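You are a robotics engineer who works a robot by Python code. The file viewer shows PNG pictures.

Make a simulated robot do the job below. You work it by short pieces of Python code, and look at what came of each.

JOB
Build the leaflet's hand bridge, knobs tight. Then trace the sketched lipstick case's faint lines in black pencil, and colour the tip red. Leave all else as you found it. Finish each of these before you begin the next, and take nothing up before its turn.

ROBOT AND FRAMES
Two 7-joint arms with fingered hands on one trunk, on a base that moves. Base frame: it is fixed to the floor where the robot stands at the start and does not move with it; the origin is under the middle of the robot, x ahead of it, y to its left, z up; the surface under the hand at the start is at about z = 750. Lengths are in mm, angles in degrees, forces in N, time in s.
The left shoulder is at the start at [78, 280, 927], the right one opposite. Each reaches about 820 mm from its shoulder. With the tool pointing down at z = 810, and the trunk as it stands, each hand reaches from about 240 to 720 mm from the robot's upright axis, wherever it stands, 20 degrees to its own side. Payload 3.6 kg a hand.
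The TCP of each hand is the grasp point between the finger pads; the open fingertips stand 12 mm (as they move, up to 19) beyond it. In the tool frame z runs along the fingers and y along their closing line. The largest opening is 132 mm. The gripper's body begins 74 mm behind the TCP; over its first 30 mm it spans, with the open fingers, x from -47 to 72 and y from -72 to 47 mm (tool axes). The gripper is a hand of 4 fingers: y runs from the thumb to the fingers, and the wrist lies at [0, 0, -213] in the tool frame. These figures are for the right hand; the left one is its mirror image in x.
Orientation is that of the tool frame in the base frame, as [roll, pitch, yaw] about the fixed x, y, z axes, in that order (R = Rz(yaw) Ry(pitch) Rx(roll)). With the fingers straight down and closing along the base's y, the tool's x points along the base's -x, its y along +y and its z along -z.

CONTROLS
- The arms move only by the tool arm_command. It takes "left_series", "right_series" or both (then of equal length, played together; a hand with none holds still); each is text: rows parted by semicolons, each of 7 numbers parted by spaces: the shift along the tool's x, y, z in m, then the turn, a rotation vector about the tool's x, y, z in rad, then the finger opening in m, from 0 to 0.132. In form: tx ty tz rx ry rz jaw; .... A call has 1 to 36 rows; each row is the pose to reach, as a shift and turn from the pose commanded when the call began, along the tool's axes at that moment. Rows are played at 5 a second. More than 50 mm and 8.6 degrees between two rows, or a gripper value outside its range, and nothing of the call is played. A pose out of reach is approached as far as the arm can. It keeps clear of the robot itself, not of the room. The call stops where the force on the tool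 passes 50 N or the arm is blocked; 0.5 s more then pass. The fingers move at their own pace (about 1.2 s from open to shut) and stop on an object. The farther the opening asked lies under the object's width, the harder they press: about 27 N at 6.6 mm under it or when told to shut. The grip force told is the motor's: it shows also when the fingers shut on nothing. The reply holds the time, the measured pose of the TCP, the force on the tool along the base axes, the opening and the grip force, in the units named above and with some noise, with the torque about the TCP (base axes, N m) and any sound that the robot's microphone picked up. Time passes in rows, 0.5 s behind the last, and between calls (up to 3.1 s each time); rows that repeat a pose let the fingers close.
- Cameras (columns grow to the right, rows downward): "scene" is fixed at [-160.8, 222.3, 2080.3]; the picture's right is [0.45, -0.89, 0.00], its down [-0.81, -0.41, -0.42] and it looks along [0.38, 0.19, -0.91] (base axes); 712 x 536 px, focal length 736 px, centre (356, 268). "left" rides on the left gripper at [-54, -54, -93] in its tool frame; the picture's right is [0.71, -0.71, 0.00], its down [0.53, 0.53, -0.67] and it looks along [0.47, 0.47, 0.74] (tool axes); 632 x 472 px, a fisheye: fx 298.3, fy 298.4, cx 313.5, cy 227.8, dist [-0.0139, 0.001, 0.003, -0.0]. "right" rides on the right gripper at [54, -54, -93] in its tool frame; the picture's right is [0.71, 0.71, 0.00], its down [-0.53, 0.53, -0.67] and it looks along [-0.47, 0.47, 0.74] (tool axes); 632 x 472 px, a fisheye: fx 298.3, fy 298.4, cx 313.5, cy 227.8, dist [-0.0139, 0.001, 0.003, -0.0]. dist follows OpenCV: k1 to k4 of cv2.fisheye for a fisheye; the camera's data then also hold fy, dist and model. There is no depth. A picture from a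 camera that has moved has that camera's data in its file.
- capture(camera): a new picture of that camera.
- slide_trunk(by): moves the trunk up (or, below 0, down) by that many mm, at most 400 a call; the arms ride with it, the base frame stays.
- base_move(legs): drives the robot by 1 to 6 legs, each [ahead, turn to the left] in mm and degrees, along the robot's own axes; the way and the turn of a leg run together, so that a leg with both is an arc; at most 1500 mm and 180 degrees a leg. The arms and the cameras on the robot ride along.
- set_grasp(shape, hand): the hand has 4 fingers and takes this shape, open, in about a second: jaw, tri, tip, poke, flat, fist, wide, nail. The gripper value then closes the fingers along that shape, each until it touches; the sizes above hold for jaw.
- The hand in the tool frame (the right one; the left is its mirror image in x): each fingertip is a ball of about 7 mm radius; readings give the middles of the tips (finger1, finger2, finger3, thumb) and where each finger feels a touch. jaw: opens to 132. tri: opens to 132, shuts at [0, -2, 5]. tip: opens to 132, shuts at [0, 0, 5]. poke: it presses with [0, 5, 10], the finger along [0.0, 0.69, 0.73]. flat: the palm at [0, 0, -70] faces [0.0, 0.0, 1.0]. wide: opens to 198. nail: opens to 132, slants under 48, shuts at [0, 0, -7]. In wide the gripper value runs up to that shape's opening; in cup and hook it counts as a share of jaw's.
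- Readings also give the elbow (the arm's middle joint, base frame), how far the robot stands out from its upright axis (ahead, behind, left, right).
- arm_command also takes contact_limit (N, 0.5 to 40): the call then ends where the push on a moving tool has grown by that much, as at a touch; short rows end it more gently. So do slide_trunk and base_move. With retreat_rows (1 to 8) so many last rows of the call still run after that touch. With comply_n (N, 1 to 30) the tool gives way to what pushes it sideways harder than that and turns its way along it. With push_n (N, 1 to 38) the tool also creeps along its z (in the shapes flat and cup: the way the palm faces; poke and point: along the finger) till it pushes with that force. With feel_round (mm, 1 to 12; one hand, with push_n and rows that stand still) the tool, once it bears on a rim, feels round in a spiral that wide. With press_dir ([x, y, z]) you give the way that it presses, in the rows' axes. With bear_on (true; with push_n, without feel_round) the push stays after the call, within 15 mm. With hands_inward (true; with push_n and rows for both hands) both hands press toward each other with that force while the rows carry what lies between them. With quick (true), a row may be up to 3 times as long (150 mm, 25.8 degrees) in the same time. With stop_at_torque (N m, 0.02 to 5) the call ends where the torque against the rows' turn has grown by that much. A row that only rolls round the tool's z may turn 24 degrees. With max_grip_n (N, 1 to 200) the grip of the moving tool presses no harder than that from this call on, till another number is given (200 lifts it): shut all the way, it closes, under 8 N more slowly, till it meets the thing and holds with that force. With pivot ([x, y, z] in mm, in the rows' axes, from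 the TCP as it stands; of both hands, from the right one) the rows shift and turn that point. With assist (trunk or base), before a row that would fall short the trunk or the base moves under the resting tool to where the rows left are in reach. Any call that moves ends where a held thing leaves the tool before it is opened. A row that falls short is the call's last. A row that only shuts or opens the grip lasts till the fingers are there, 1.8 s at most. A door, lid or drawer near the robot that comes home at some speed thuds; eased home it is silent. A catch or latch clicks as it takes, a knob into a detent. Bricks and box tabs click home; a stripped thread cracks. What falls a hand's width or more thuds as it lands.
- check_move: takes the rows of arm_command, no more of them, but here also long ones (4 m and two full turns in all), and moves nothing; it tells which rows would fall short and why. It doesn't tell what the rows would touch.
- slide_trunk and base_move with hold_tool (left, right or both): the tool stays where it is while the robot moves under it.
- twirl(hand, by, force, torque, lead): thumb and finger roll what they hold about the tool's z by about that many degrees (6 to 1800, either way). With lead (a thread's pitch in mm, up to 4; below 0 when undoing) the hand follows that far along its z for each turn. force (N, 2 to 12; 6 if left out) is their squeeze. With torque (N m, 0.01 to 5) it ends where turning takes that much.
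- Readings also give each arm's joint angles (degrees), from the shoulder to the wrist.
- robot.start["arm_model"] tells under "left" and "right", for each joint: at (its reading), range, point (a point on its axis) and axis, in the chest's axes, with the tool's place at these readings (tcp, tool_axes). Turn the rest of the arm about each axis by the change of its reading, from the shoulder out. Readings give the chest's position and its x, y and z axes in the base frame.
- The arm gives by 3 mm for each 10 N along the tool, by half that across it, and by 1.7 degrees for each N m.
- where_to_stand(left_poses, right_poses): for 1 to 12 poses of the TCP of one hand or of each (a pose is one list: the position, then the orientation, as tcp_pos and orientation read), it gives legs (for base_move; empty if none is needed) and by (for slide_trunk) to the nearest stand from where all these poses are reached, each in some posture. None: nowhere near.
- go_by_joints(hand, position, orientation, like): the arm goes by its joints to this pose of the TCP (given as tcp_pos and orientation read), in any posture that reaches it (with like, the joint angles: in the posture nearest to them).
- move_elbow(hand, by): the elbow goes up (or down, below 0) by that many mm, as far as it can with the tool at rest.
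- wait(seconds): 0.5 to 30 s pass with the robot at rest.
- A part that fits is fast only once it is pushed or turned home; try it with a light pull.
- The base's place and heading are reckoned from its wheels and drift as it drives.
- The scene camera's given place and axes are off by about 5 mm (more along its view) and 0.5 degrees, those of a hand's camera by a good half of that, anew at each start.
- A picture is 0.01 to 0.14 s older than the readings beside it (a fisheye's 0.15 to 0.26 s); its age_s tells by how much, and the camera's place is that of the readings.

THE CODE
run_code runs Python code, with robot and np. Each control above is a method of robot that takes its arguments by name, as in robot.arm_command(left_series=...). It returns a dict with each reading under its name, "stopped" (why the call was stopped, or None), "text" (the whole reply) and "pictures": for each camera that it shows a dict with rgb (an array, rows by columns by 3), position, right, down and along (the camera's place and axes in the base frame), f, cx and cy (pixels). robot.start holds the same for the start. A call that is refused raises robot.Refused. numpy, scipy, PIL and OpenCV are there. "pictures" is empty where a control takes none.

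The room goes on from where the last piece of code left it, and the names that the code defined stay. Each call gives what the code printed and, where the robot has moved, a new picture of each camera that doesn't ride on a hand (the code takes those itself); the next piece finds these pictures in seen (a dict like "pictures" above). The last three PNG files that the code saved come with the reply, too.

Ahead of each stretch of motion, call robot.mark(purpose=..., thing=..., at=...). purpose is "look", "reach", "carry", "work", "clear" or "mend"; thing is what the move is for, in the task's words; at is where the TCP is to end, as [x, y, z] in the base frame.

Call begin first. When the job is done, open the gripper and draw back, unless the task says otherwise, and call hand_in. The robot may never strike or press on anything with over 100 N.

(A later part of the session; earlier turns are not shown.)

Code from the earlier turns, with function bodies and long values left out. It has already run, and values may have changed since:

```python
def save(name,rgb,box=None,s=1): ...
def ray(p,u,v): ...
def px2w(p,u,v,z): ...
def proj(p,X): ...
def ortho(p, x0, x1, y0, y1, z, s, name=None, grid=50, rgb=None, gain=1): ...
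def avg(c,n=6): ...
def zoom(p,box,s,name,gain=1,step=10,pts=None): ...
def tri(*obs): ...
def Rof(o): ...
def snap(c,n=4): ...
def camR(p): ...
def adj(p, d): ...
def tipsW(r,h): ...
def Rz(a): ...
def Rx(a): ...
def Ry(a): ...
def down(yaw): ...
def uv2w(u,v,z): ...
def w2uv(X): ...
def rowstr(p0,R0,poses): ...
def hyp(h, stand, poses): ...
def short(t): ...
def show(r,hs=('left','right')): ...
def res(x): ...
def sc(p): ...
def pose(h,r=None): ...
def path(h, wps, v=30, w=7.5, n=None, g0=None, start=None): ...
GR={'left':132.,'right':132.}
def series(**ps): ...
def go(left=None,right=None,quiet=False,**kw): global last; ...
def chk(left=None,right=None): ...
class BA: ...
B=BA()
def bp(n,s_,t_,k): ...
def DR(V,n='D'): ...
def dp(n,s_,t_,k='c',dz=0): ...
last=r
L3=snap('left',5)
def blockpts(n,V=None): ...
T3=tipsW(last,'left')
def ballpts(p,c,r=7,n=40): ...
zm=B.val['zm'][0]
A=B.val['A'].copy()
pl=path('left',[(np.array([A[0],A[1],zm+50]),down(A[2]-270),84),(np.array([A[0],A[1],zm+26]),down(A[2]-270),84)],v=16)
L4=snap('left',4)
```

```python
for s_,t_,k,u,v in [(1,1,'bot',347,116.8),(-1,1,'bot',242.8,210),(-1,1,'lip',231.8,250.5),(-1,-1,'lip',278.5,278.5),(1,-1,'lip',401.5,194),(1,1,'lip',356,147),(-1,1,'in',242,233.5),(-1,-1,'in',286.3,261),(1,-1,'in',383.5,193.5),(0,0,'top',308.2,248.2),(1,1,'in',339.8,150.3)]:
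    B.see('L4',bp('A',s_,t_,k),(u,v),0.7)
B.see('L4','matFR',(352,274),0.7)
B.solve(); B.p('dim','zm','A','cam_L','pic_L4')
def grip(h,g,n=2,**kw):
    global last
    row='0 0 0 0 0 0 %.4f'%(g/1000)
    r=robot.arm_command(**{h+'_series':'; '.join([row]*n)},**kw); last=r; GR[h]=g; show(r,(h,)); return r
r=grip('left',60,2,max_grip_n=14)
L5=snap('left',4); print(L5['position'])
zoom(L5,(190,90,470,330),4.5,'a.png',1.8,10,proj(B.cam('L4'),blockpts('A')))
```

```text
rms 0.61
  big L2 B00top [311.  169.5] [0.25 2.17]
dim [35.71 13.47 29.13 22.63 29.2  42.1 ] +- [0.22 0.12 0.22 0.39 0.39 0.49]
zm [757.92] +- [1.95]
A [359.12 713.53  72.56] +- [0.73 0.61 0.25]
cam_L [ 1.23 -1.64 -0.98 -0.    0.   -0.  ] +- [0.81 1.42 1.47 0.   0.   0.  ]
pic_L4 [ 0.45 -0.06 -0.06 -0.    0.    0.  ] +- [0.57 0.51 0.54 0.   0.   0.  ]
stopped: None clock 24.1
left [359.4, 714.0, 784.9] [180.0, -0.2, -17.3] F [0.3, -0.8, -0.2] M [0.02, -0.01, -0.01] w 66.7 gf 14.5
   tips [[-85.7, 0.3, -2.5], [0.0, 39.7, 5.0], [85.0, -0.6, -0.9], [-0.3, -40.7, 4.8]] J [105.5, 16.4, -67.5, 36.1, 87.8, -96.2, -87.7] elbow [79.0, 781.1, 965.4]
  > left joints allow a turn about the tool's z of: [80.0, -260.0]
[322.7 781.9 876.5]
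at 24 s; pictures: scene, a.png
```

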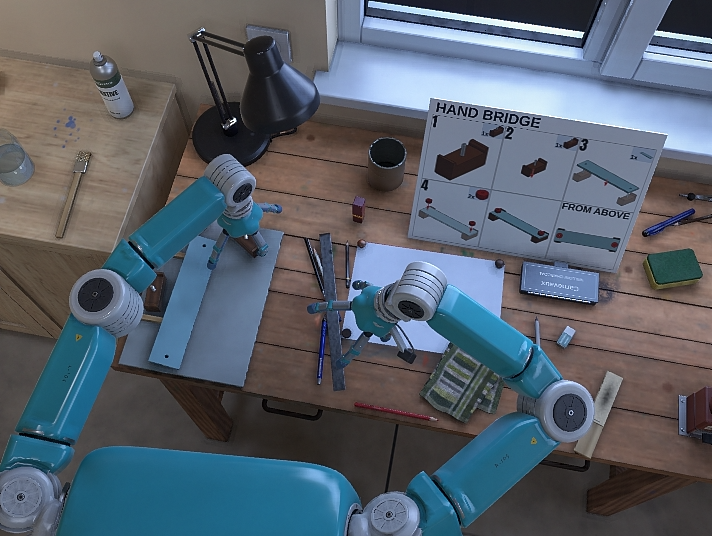

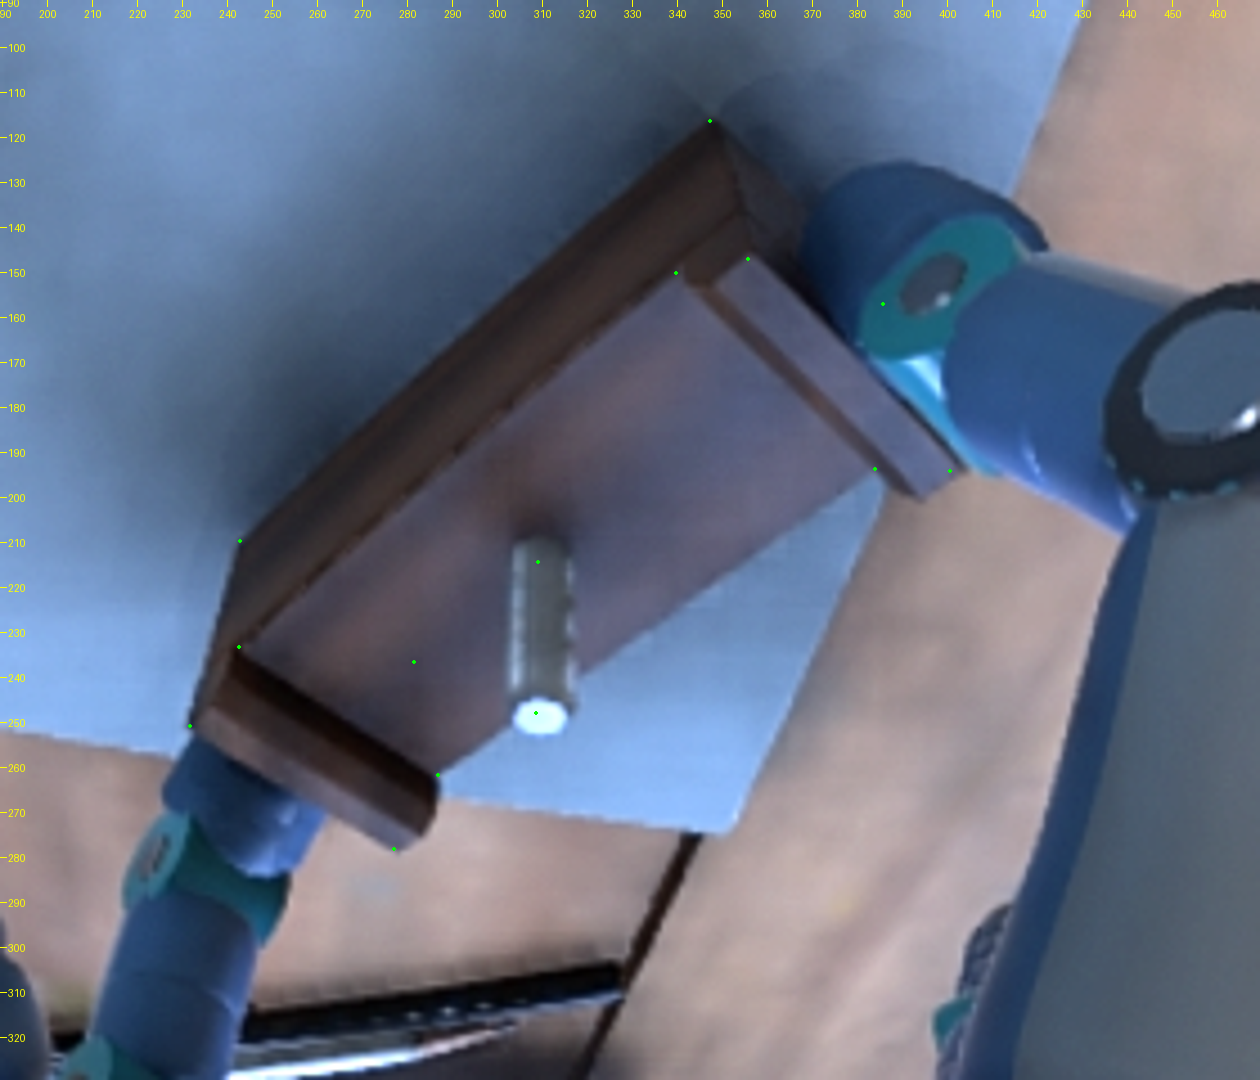

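```python
BD=14.5
e_b=np.array([np.cos(np.radians(BD)),np.sin(np.radians(BD)),0]); n_b=np.array([-e_b[1],e_b[0],0])
S1p=np.array([343.,694,0])
p0,R0=pose('left'); zg=p0[2]
dA=BD+90-B.val['A'][2]; R1_=Rz(dA)@R0
offA=np.r_[B.val['A'][:2],0]-np.r_[p0[:2],0]
tg=S1p-Rz(dA)@offA+[0,0,zg]
robot.mark(purpose='carry',thing='first block of the hand bridge',at=tg.round().tolist())
pl=path('left',[(p0+[0,0,8],R0,60),((p0+tg)/2+[0,0,13],Rz(dA/2)@R0,60),(tg+[0,0,8],R1_,60),(tg+[0,0,-0.8],R1_,60)],v=8,w=7)
print(len(pl))
r=go(pl,contact_limit=4)
L6=snap('left',4); print(tg,L6['position'])
zoom(L6,(0,0,632,472),2,'a.png',1.5,20)
```

```text
9
stopped: None clock 26.6
left [342.1, 694.0, 783.7] [-179.9, -0.1, 14.3] F [0.6, -1.1, 1.8] M [0.0, 0.01, -0.02] w 66.7 gf 14.0
   tips [[-74.9, -0.2, 2.9], [0.0, 39.7, 5.0], [76.9, -1.1, 3.9], [-0.3, -40.7, 4.8]] J [104.7, 19.7, -68.6, 47.3, 89.7, -96.2, -48.1] elbow [75.5, 799.5, 968.4]
  > left joints allow a turn about the tool's z of: [120.0, -220.0]
[342.99 694.55 784.9 ] [276.5 733.2 877.6]
at 27 s; pictures: scene, a.png
```

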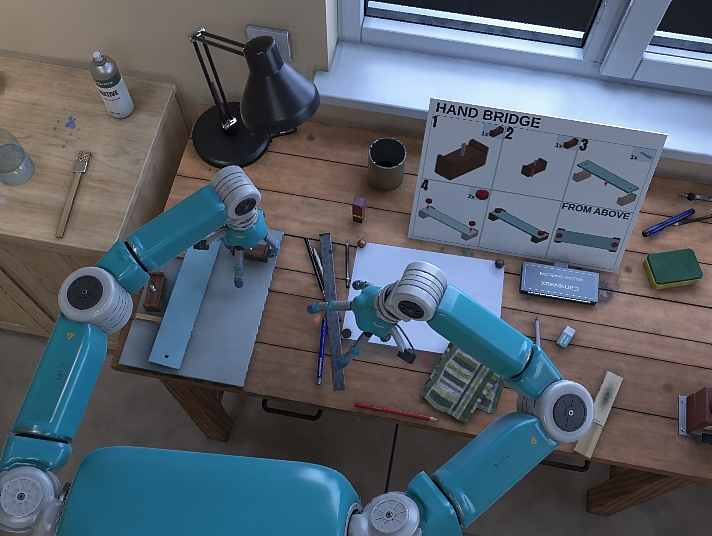

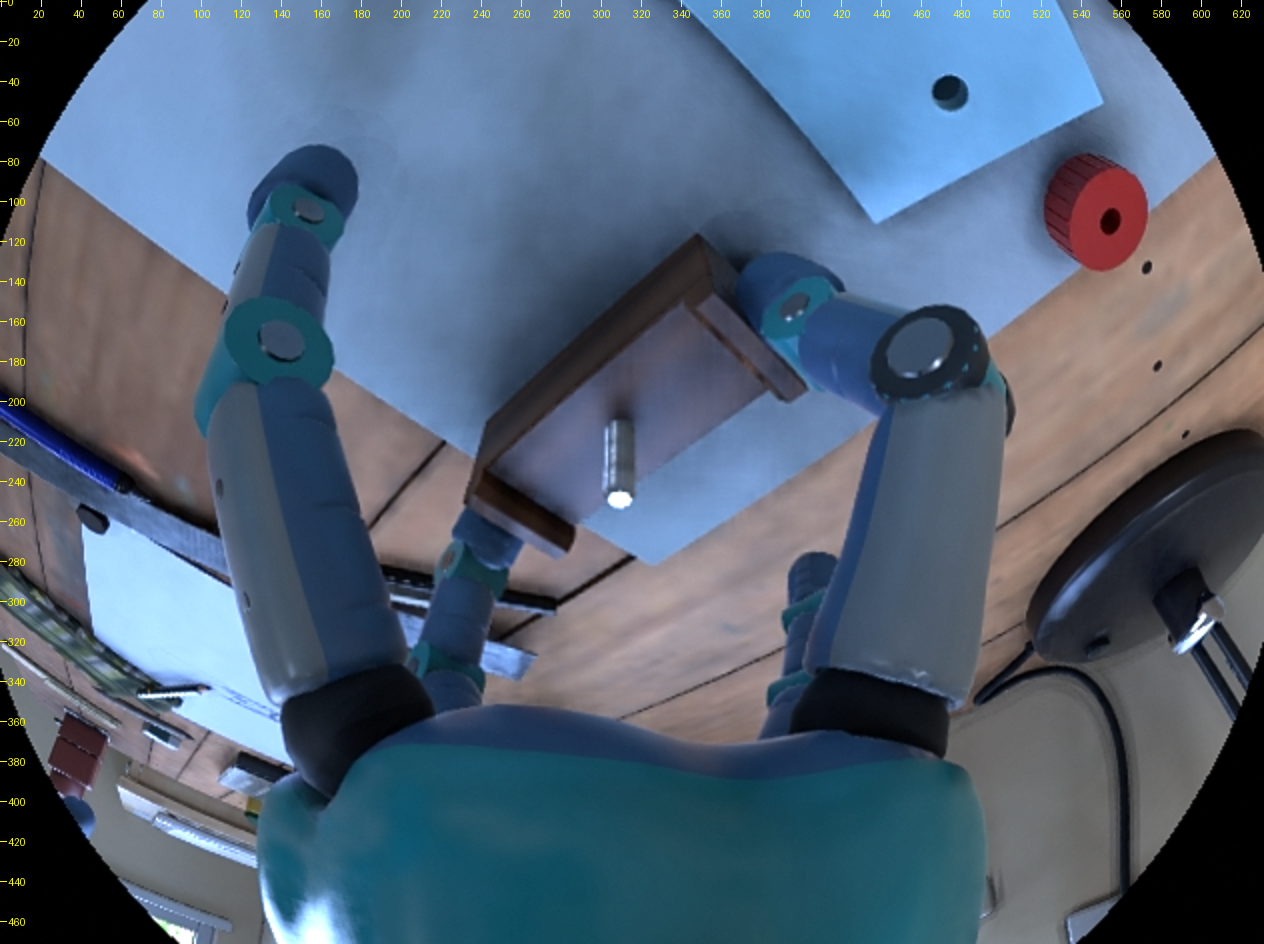

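```python
robot.mark(purpose='clear',thing='first block of the hand bridge',at=[342,694,830])
r=grip('left',84,3)
L7=snap('left',8); print(L7['position'])
zoom(L7,(215,100,420,295),5.5,'a.png',1.8,10)
zoom(L7,(420,15,600,195),6,'b.png',1.3,10)
```

```text
stopped: None clock 28.3
left [341.4, 694.1, 782.9] [-179.9, 0.0, 14.3] F [-0.3, -0.3, 0.9] M [0.01, 0.02, 0.03] w 83.5 gf 0.1
   tips [[-96.2, -0.5, -9.3], [0.0, 47.8, 4.7], [92.6, -0.5, -6.9], [-0.5, -49.1, 4.7]] J [104.7, 19.7, -68.6, 47.3, 89.7, -96.1, -48.1] elbow [74.1, 800.3, 964.9]
  > left joints allow a turn about the tool's z of: [120.0, -220.0]
[276.6 733.7 875.3]
at 28 s; pictures: scene, a.png, b.png
```

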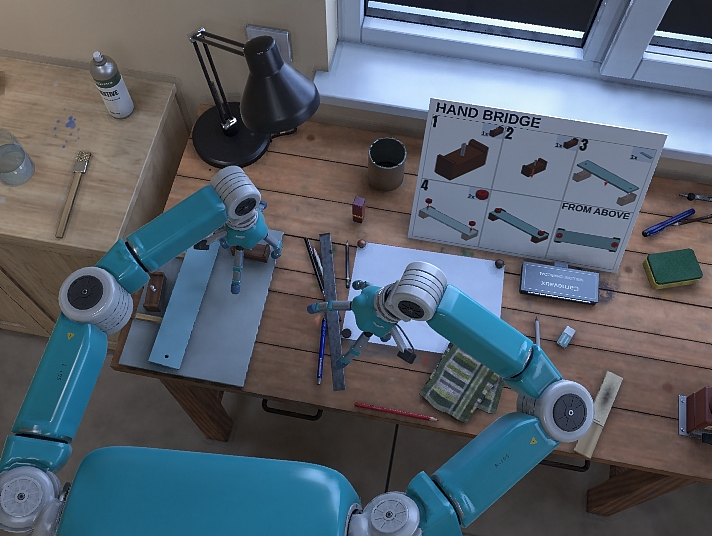

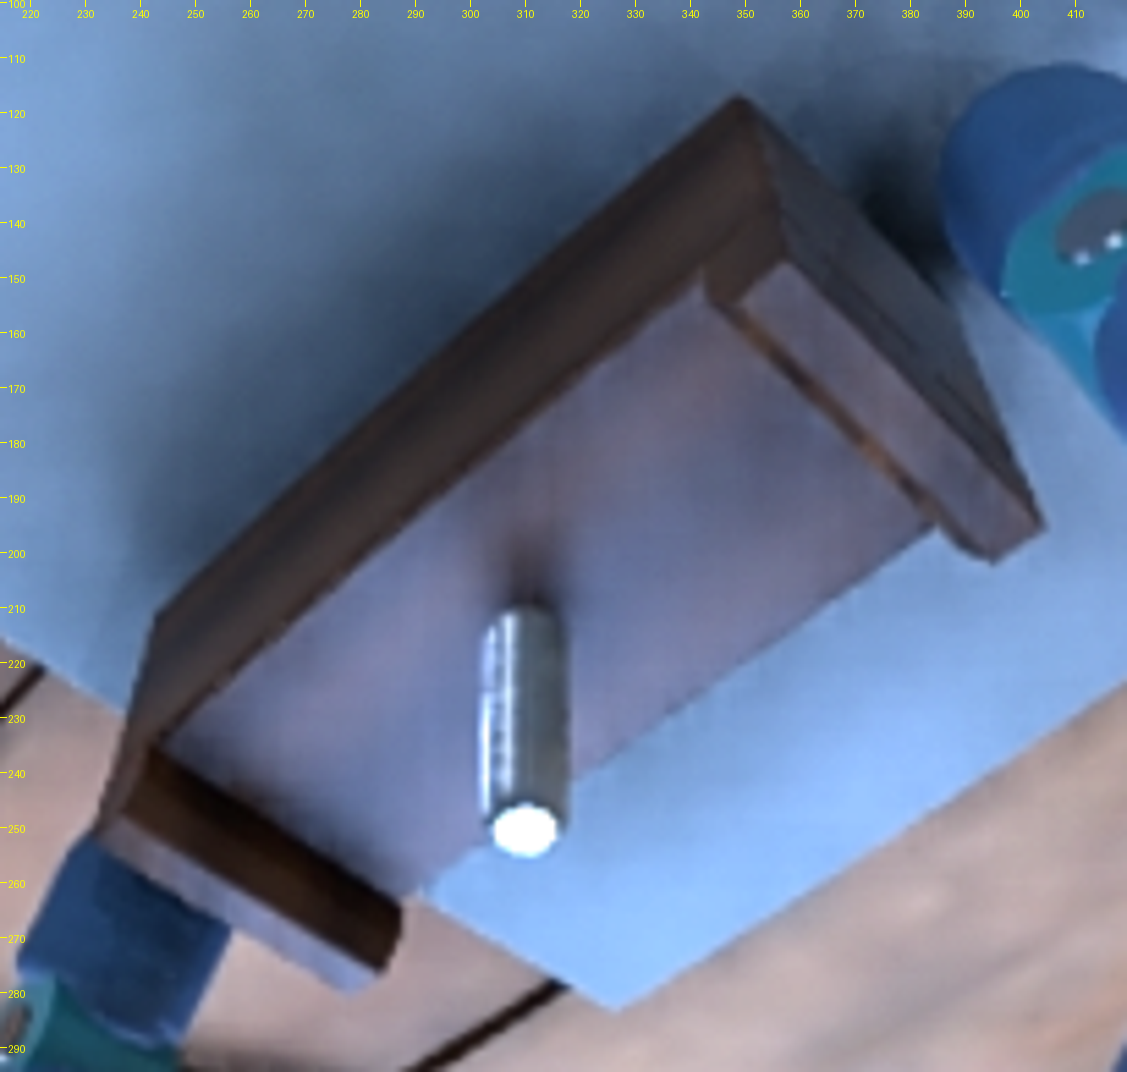

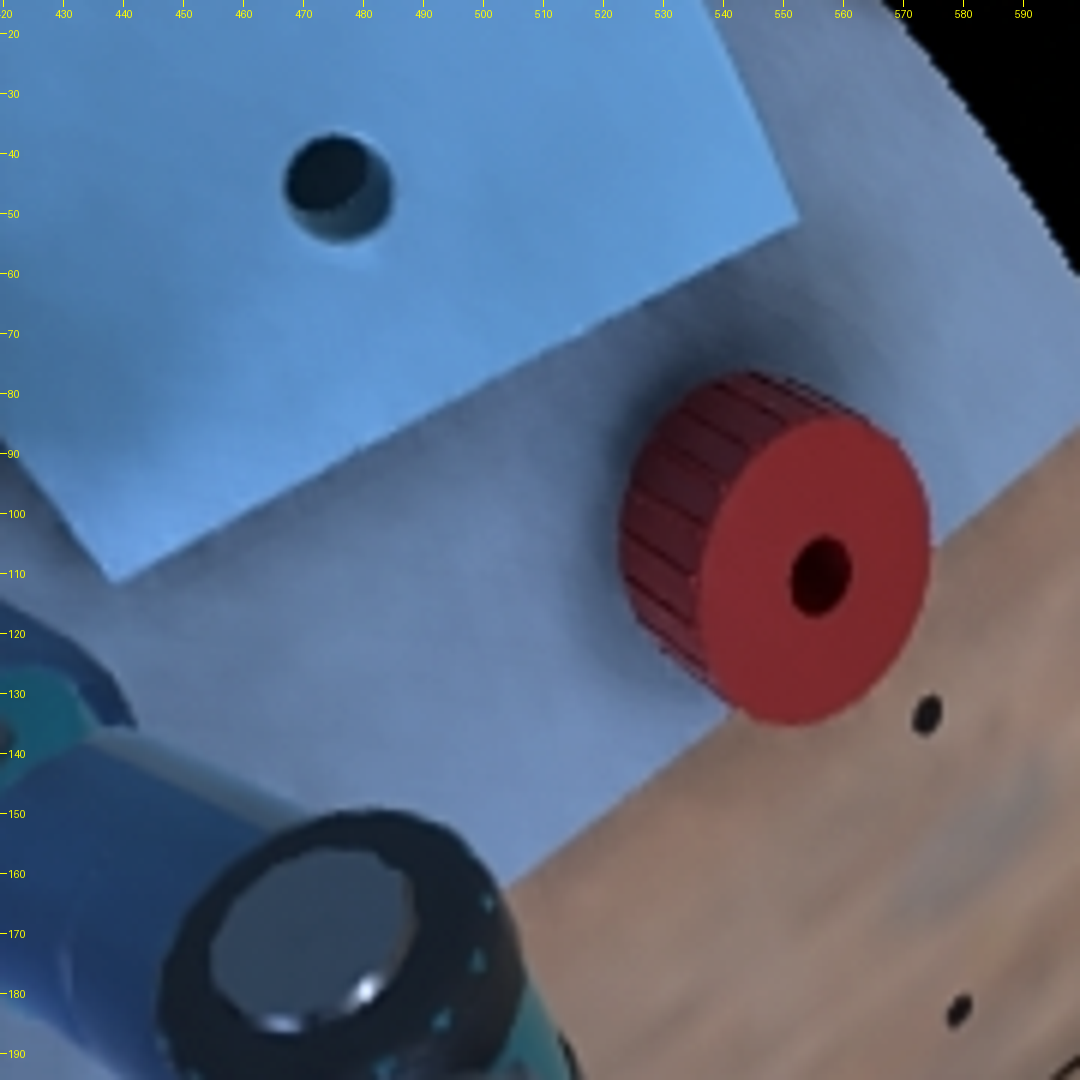

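```python
B.pic('L7',L7,'L',(.7,.7,.7,.002,.002,.002)); B.var('A1',[342,694,104.4])
for s_,t_,k,u,v in [(1,1,'bot',349,116.5),(-1,1,'bot',242.7,211.5),(-1,1,'lip',231.5,251.5),(-1,-1,'lip',278.5,280.5),(1,-1,'lip',404.7,195.3),(1,1,'lip',357.5,147.3),(-1,1,'in',242.8,235),(-1,-1,'in',287,263.3),(1,-1,'in',385,194.7),(0,0,'top',310,250.5),(1,1,'in',342,149.5)]:
    B.see('L7',bp('A1',s_,t_,k),(u,v),0.7)
B.see('L7',dp('D',1,0,'h'),(476,45.7),0.4);B.see('L7',dp('D',1,-1),(438.7,112),0.5);B.see('L7',dp('D',1,1),(552.8,51),0.5)
B.see('L7','matFR',(326.5,283.7),0.7);B.see('L7','nail2',(579.3,183),0.7);B.see('L7','nail1',(592,216.5),0.7)
B.see('S','K1',(200,222.5),0.7);B.see('L7','K1',(556.3,110.3),0.5);B.see('R2','K1',(331.5,255),1.5)
B.see('S','nail0',(198,207.5),0.7);B.see('L7','nail0',(574,133.5),0.7)
B.solve(); B.p('dim','zm','A1','B','D','ddim','K1','K2','nail0','nail2','cam_L','pic_L7')
Bv=B.val['B']; zm=B.val['zm'][0]
robot.mark(purpose='reach',thing='second block of the hand bridge',at=[round(Bv[0]),round(Bv[1]),784])
p0,R0=pose('left')
pl=path('left',[(p0+[0,0,25],R0,84),(p0+[-14,12,46],Rz(-8)@R0,84),(np.array([255,760,835]),down(-208),82),(np.array([Bv[0],Bv[1],zm+66]),down(Bv[2]-270),80)],v=24)
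chk(pl)
r=go(pl)
L8=snap('left',5); B.pic('L8',L8,'L',(.7,.7,.7,.002,.002,.002))
zoom(L8,(0,0,632,472),2.2,'a.png',1.4,20,proj(B.cam('L8'),blockpts('B')))
```

```text
rms 0.61
  big L2 B00top [311.  169.5] [0.27 2.26]
  big L3 A1-1bot [378. 121.] [0.36 1.86]
dim [35.74 13.52 29.19 22.43 29.06 42.1 ] +- [0.2  0.1  0.2  0.33 0.34 0.42]
zm [758.01] +- [1.92]
A1 [343.19 695.04 104.1 ] +- [0.71 0.65 0.29]
B [182.28 814.38  23.44] +- [0.63 0.71 0.46]
D [197.19 754.46  14.52 769.61  15.09  -0.13] +- [0.57 0.56 0.22 2.04 0.55 0.3 ]
ddim [134.82  28.68 117.89] +- [0.6  0.24 0.56]
K1 [351.18 816.96 771.43] +- [1.94 2.1  3.22]
K2 [299.64 851.08 770.28] +- [3.94 3.78 5.95]
nail0 [388.62 849.02 748.23] +- [2.74 2.75 3.72]
nail2 [431.55 855.48 748.34] +- [1.84 1.54 2.59]
cam_L [ 1.42 -1.53 -0.98 -0.    0.   -0.  ] +- [0.73 1.39 1.45 0.   0.   0.  ]
pic_L7 [0.47 0.1  0.16 0.   0.   0.  ] +- [0.56 0.48 0.49 0.   0.   0.  ]
[14] every row is in reach
stopped: None clock 31.5
left [181.7, 814.1, 825.1] [-180.0, 0.0, -66.7] F [-0.1, 0.3, -1.3] M [0.02, 0.01, 0.02] w 80.9 gf 0.1
   tips [[-96.2, -0.5, -9.3], [-0.5, 47.1, 5.2], [95.1, -0.1, -8.1], [-0.2, -47.2, 5.6]] J [93.4, 58.3, -58.6, 99.8, 97.6, -102.4, -115.3] elbow [-49.0, 977.1, 974.0]
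  > left joints allow a turn about the tool's z of: [50.0, -290.0]
at 32 s; pictures: scene, a.png
```

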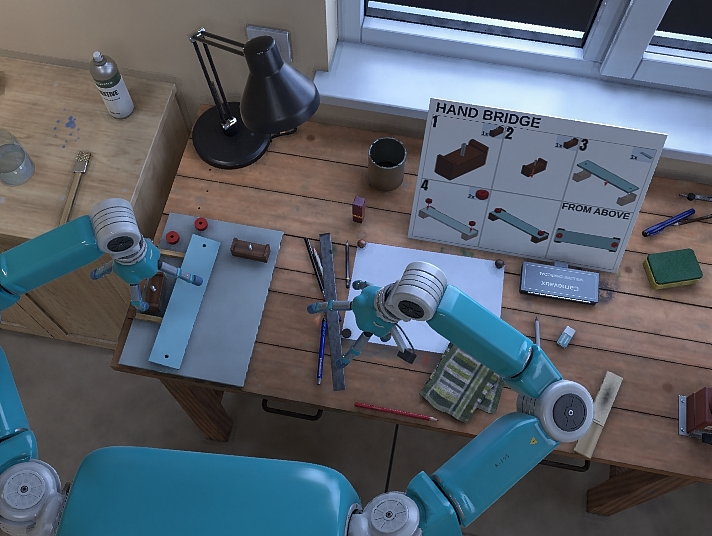

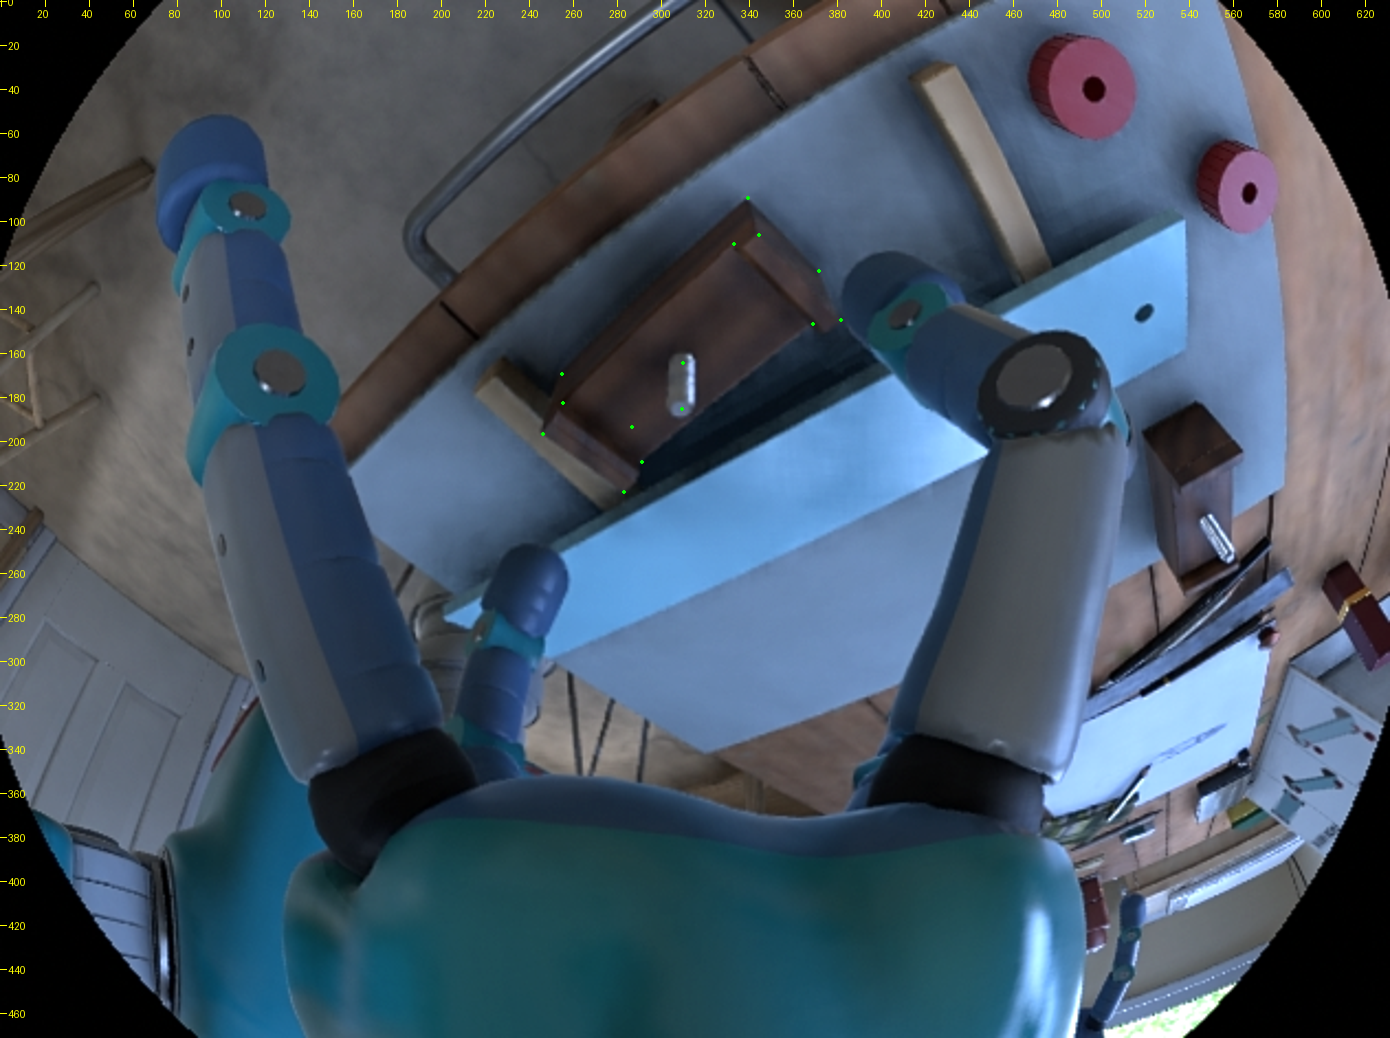

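```python
zoom(L8,(400,0,600,170),6,'a.png',1.3,10)
zoom(L8,(190,80,400,310),5,'b.png',2.0,10)
zoom(L8,(500,165,620,290),8,'c.png',1.5,10)
```

```text
at 32 s; pictures: a.png, b.png, c.png
```

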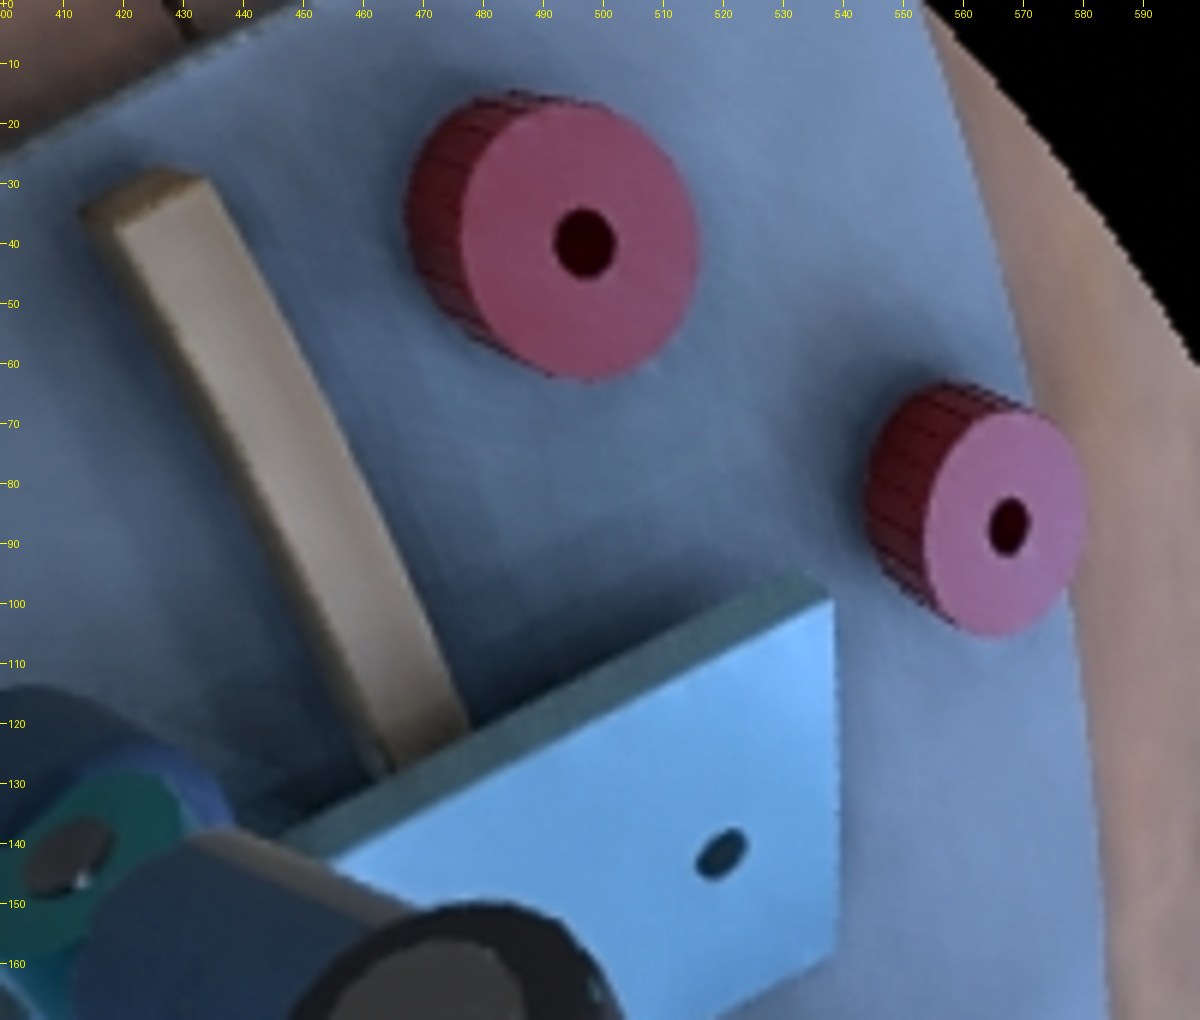

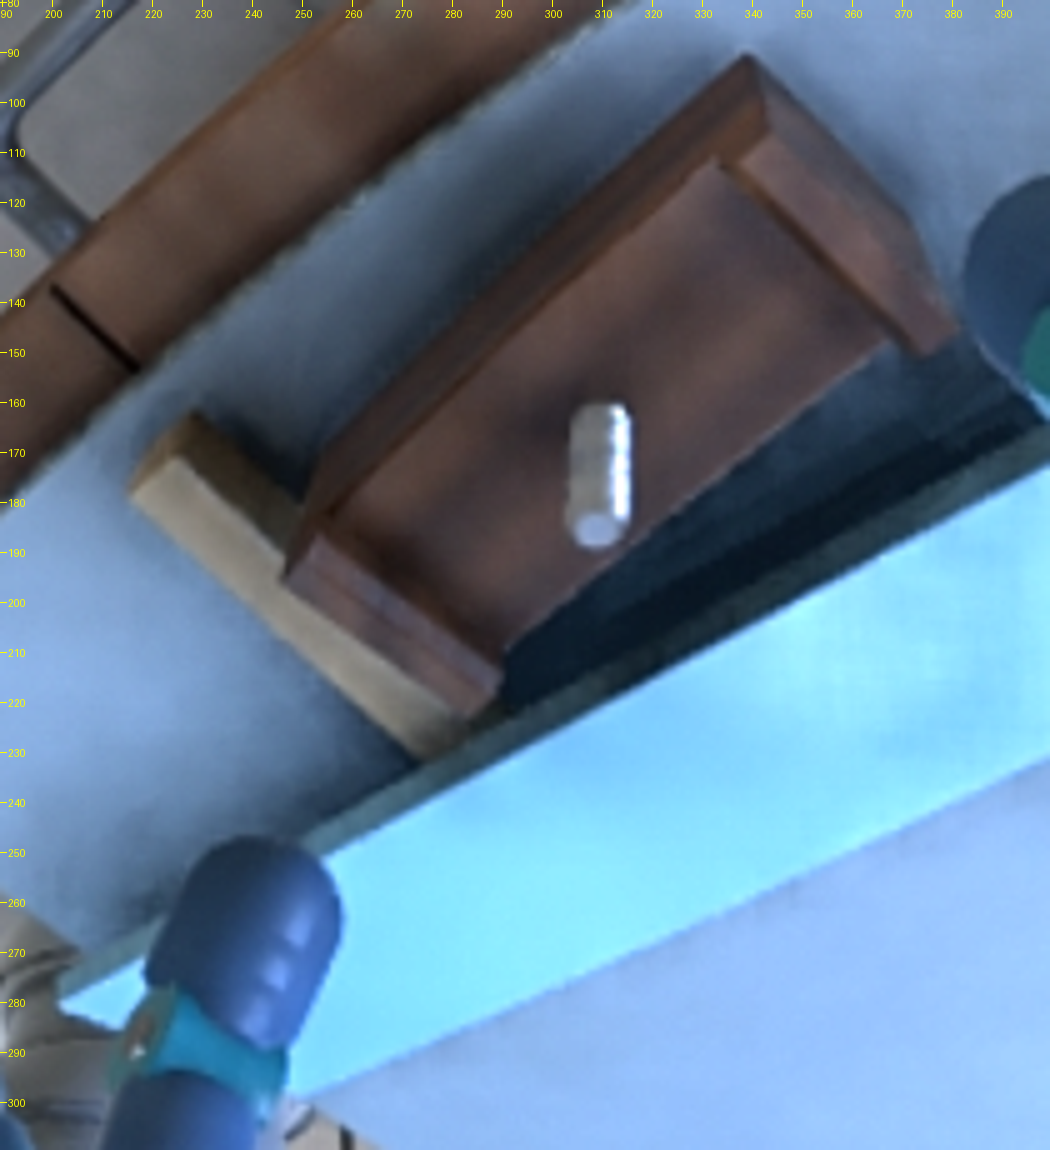

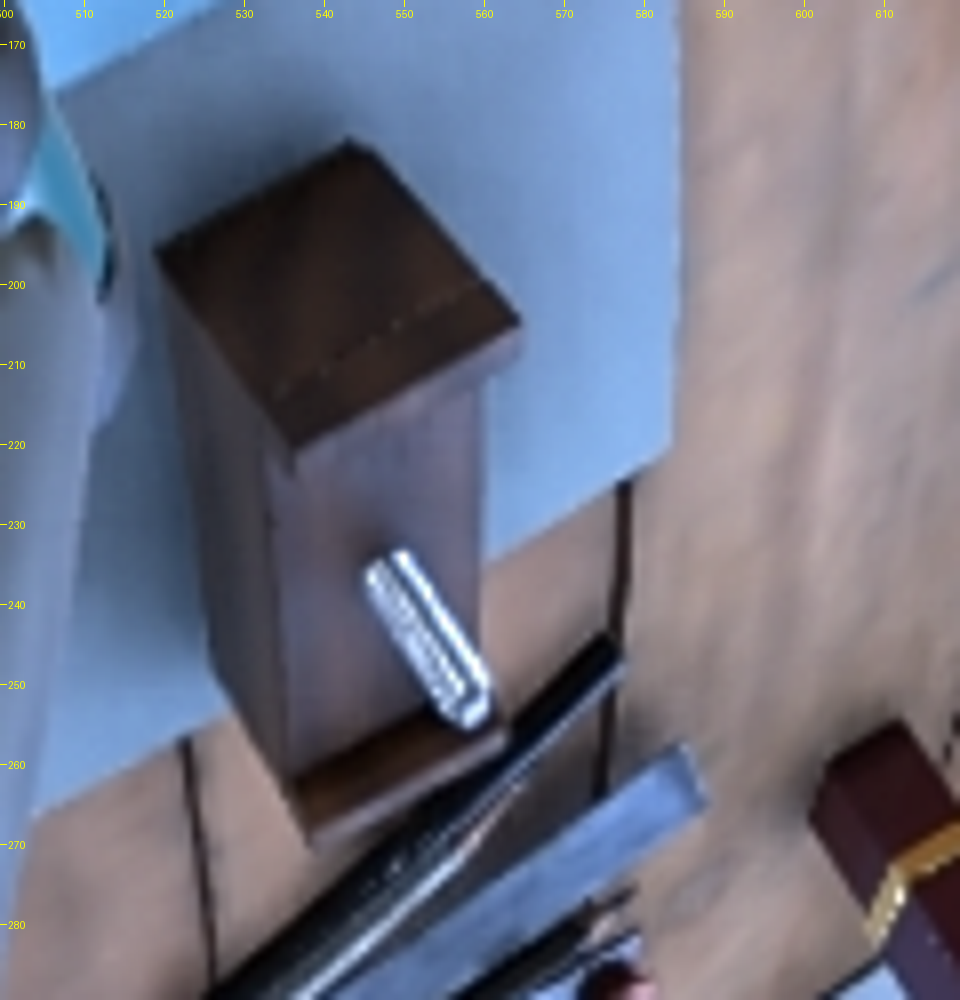

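```python
for s_,t_,k,u,v in [(1,1,'bot',339,89.7),(-1,1,'bot',254,170),(-1,1,'lip',245.3,195.5),(-1,-1,'lip',283,223),(1,-1,'lip',381.3,145.3),(1,1,'lip',344,106.7),(1,-1,'in',367.5,147),(0,0,'top',308.6,185.3),(1,1,'in',332.6,111)]:
    B.see('L8',bp('B',s_,t_,k),(u,v),0.7)
for s_,t_,k,u,v in [(1,1,'bot',518.8,195.8),(1,-1,'bot',544,181.5),(1,1,'lip',536.2,221),(1,-1,'lip',564.8,204.5),(-1,1,'lip',538.3,270.7),(-1,-1,'lip',563,257.8),(0,0,'top',558.3,253.7)]:
    B.see('L8',bp('A1',s_,t_,k),(u,v),0.7)
B.see('L8',dp('D',1,0,'h'),(519.7,141.8),0.4);B.see('L8',dp('D',1,1),(538.3,99),0.5);B.see('L8',dp('D',1,-1),(538.8,158.3),0.5);B.see('L8',dp('D',-1,1),(201,281),0.6)
B.var('th',[4.5])
def dpb(n,s_,t_):
    def f(V): return dp(n,s_,t_,'c',-V['th'][0])(V)
    f.nm='Dbot'; return f
B.see('L8',dpb('D',1,1),(533.3,93.8),0.6);B.see('L8',dpb('D',-1,1),(201.3,275.3),0.8)
B.see('L8','K1',(567.6,87.2),0.5);B.see('L8','K2',(497,40),0.5);B.see('L8','matFR',(583.5,220.7),0.7);B.see('L8','matNR',(320.5,342),0.7)
B.see('L8','stk1',(418.5,38),0.7);B.see('L2','stk1',(242.5,211.5),1.5)
B.see('L8','stk2',(215,179),0.7);B.see('L2','stk2',(396.5,141),1.5)
B.extra.append(lambda V,C:np.array([dpb('D',1,-1)(V)[2]-V['zm'][0],dpb('D',-1,-1)(V)[2]-V['zm'][0],V['K1'][2]-V['K2'][2]])/0.5)
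B.solve(); B.p('dim','zm','A1','B','D','ddim','th','K1','K2','stk1','stk2','cam_L','pic_L8')
c=B.cam('L8'); zm=B.val['zm'][0]
def vheight(c,base,top,z0):
    b=px2w(c,*base,z0); d=ray(c,*top); t=np.linalg.lstsq(d[:2,None],(b-c['position'])[:2],rcond=None)[0][0]; return b,(c['position']+t*d)[2]-z0
print('stick far',vheight(c,(412.5,35),(418.5,38),zm),vheight(c,(426,27),(434,29),zm),'near',vheight(c,(228,161),(224.5,171),zm))
for z in(8,10): print(z,[px2w(c,u,v,zm+z).round(1) for u,v in[(418.5,38),(434,29),(465.5,128),(478,121),(215,179),(224.5,171),(274,232)]])
zk=B.val['K1'][2]; print('knob dia',np.linalg.norm(px2w(c,476,38,zk)-px2w(c,516.5,42,zk)),np.linalg.norm(px2w(c,497,16.5,zk)-px2w(c,497,63,zk)),'hole',np.linalg.norm(px2w(c,491.7,40,zk)-px2w(c,502.3,40,zk)))
```

```text
rms 0.62
  big L2 B00top [311.  169.5] [0.28 2.27]
  big L3 A1-1bot [378. 121.] [0.44 1.72]
dim [35.8  13.53 29.21 22.5  29.13 42.14] +- [0.16 0.08 0.16 0.29 0.28 0.35]
zm [758.03] +- [1.93]
A1 [343.08 695.18 104.2 ] +- [0.57 0.56 0.25]
B [182.06 814.38  23.55] +- [0.44 0.47 0.27]
D [197.16 754.49  14.58 769.91  14.83  -0.03] +- [0.46 0.42 0.16 1.94 0.36 0.11]
ddim [134.7   28.66 117.76] +- [0.44 0.17 0.42]
th [4.83] +- [0.37]
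K1 [350.61 816.68 771.95] +- [0.65 0.59 1.97]
K2 [298.88 851.16 771.8 ] +- [0.67 0.58 2.02]
stk1 [257.42 858.16 763.97] +- [0.83 0.68 2.7 ]
stk2 [122.64 821.27 769.26] +- [0.98 0.79 2.29]
cam_L [ 1.53 -1.98 -1.33 -0.    0.   -0.  ] +- [0.46 1.37 1.45 0.   0.   0.  ]
pic_L8 [ 0.08 -0.07 -0.18 -0.    0.   -0.  ] +- [0.6  0.53 0.51 0.   0.   0.  ]
stick far (array([256.46, 859.36, 758.03]), np.float64(10.45597962578347)) (array([265.  , 862.1 , 758.03]), np.float64(11.755295917849821)) near (array([131.09, 824.32, 758.03]), np.float64(11.432419158526614))
8 [array([256.9, 858.5, 766. ]), array([266.3, 861.5, 766. ]), array([274. , 800.9, 766. ]), array([282.9, 803.5, 766. ]), array([120.8, 819.8, 766. ]), array([129.6, 822.3, 766. ]), array([135.9, 765.8, 766. ])]
10 [array([256.3, 858.9, 768. ]), array([265.6, 861.8, 768. ]), array([273.2, 802.1, 768. ]), array([281.9, 804.6, 768. ]), array([122. , 820.7, 768. ]), array([130.7, 823.2, 768. ]), array([136.9, 767.4, 768. ])]
knob dia 25.928105509723604 25.803540403833637 hole 6.80112719929788
at 32 s; pictures: none, as the robot has not moved
```

```python
Bv=B.val['B'].copy()
pl=path('left',[(np.array([Bv[0],Bv[1],zm+25.5]),down(Bv[2]-270),80)],v=14)
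r=go(pl,contact_limit=6)
if not r['stopped']:
    L9=snap('left',4)
    r=grip('left',60,2)
    L10=snap('left',4)
    B.pic('L9',L9,'L',(.7,.7,.7,.002,.002,.002))
    zoom(L10,(190,90,470,330),4.5,'a.png',1.8,10,proj(B.cam('L7'),blockpts('A1')))
    zoom(L9,(0,0,632,472),2,'b.png',1.4,20,proj(B.cam('L9'),blockpts('B')))
```

```text
stopped: None clock 33.6
left [184.7, 812.8, 782.2] [-180.0, 0.1, -66.6] F [-0.7, -0.1, 0.7] M [0.01, 0.02, 0.01] w 80.8 gf 0.1
   tips [[-96.2, -0.5, -9.3], [-0.5, 47.1, 5.2], [94.4, -0.5, -8.7], [-0.2, -47.2, 5.6]] J [90.3, 58.0, -61.7, 101.4, 94.6, -97.7, -115.0] elbow [-49.9, 982.1, 954.3]
  > left joints allow a turn about the tool's z of: [50.0, -290.0]
stopped: None clock 34.9
left [184.8, 812.7, 782.4] [-180.0, 0.1, -66.6] F [0.1, 1.4, -0.4] M [0.0, 0.02, 0.01] w 66.3 gf 13.9
   tips [[-84.6, 0.1, -0.4], [0.6, 40.3, 4.8], [82.4, 0.5, -0.8], [0.7, -39.8, 5.8]] J [90.4, 58.0, -61.7, 101.4, 94.6, -97.7, -115.0] elbow [-49.9, 982.1, 954.3]
  > left joints allow a turn about the tool's z of: [50.0, -290.0]
at 35 s; pictures: scene, a.png, b.png
```

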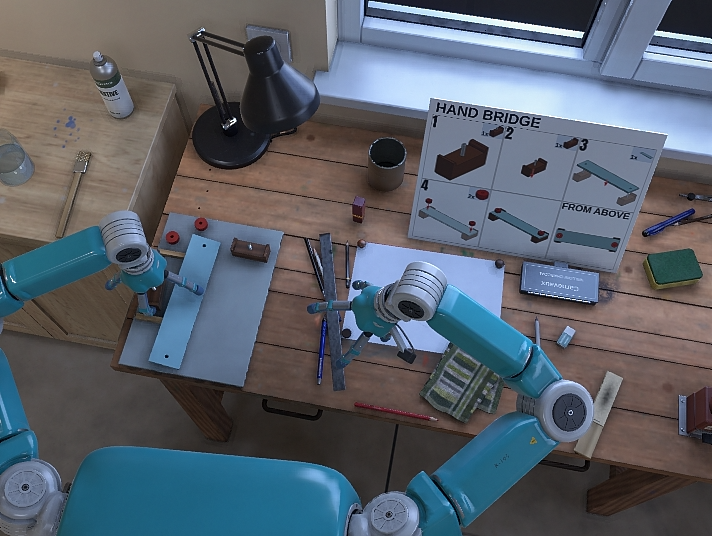

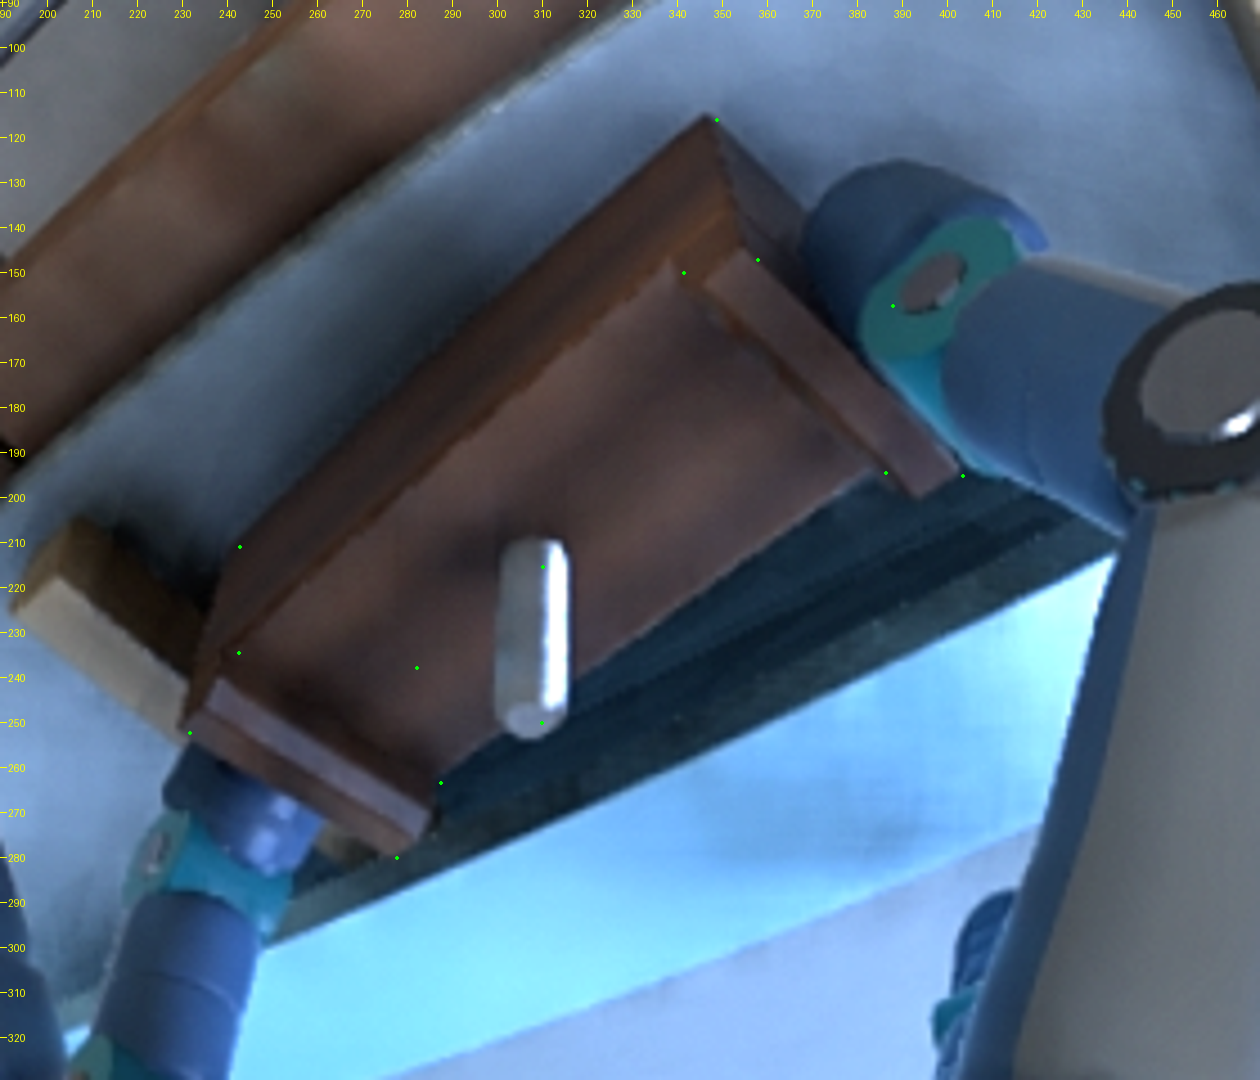

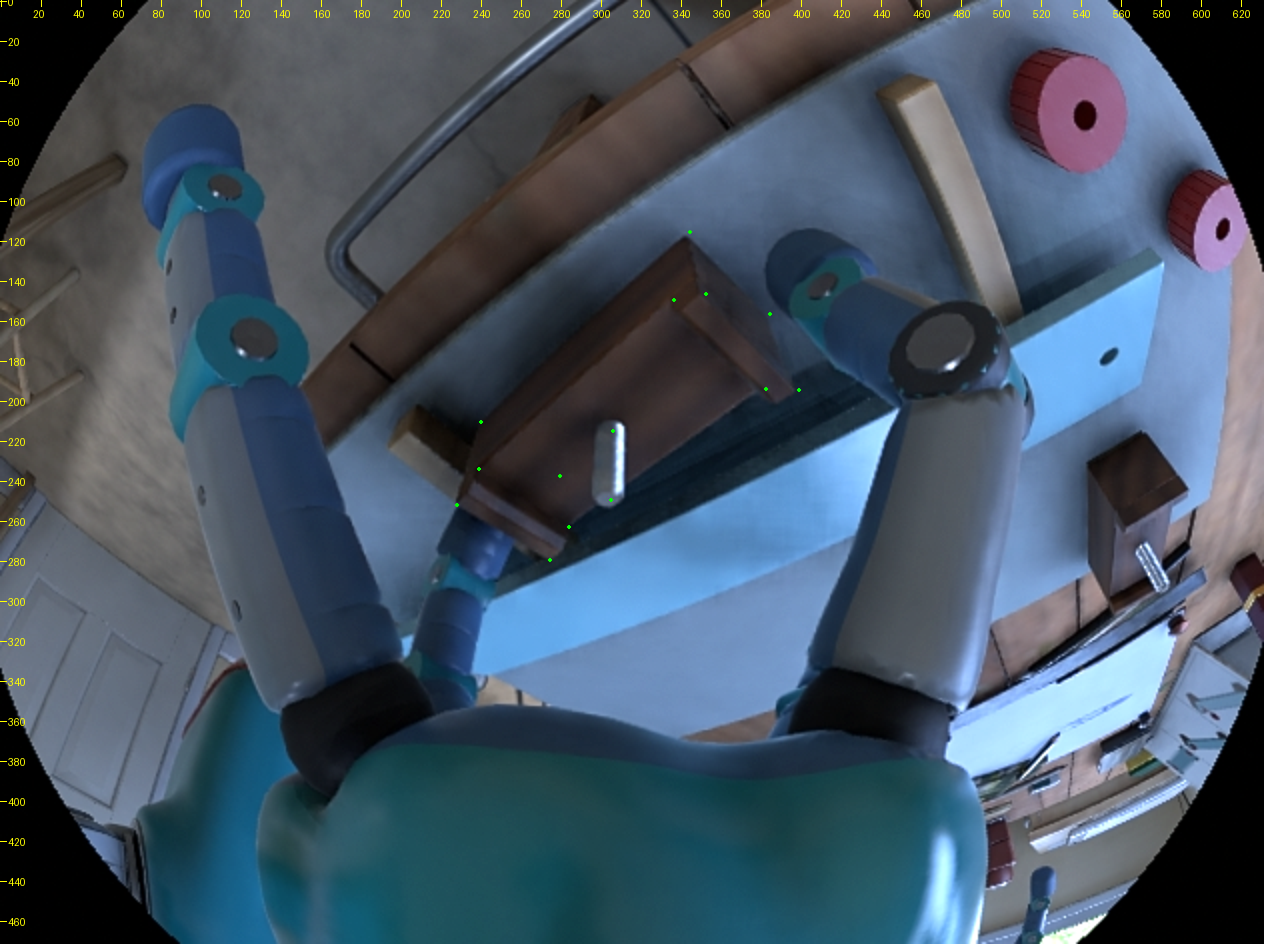

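```python
Dv=B.val['D']; hs=2*B.val['ddim'][2]; BD=Dv[2]
e_b=np.array([np.cos(np.radians(BD)),np.sin(np.radians(BD)),0]); n_b=np.array([-e_b[1],e_b[0],0])
S2p=np.r_[B.val['A1'][:2],0]-hs*e_b; print(S2p)
p0,R0=pose('left'); zg=p0[2]
Rf=down(BD+90-270)
tg=S2p+[0,0,zg]+np.array([-1.2,-0.8,0])
robot.mark(purpose='carry',thing='second block of the hand bridge',at=tg.round().tolist())
pl=path('left',[(p0+[0,0,22],R0,60),(p0+[-6,-22,40],Rz(8)@R0,60),(tg+[12,30,38],Rz(-10)@Rf,60),(tg+[0,0,18],Rf,60),(tg+[0,0,5],Rf,60)],v=20,w=7)
chk(pl)
r=go(pl)
L11=snap('left',8); print(tg,L11['position'])
zoom(L11,(0,0,632,472),2,'a.png',1.4,20)
zoom(L11,(215,100,420,295),5.5,'b.png',1.8,10)
zoom(L11,(400,0,560,130),7,'c.png',1.3,10)
```

```text
[115.14 635.89   0.  ]
[16] every row is in reach
stopped: None clock 38.5
left [114.8, 635.5, 785.5] [179.9, -0.1, 14.8] F [-0.4, 0.2, -1.4] M [-0.03, 0.01, 0.02] w 66.3 gf 14.0
   tips [[-76.5, -0.7, 3.5], [0.6, 40.3, 4.8], [75.5, -0.3, 4.3], [0.7, -39.8, 5.8]] J [101.0, 42.0, -68.3, 118.7, 99.0, -92.0, 1.7] elbow [17.7, 909.5, 983.3]
  > left joints allow a turn about the tool's z of: [170.0, -170.0]
[113.94 635.09 782.4 ] [ 48.1 675.  879.1]
at 39 s; pictures: scene, a.png, b.png, c.png
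```

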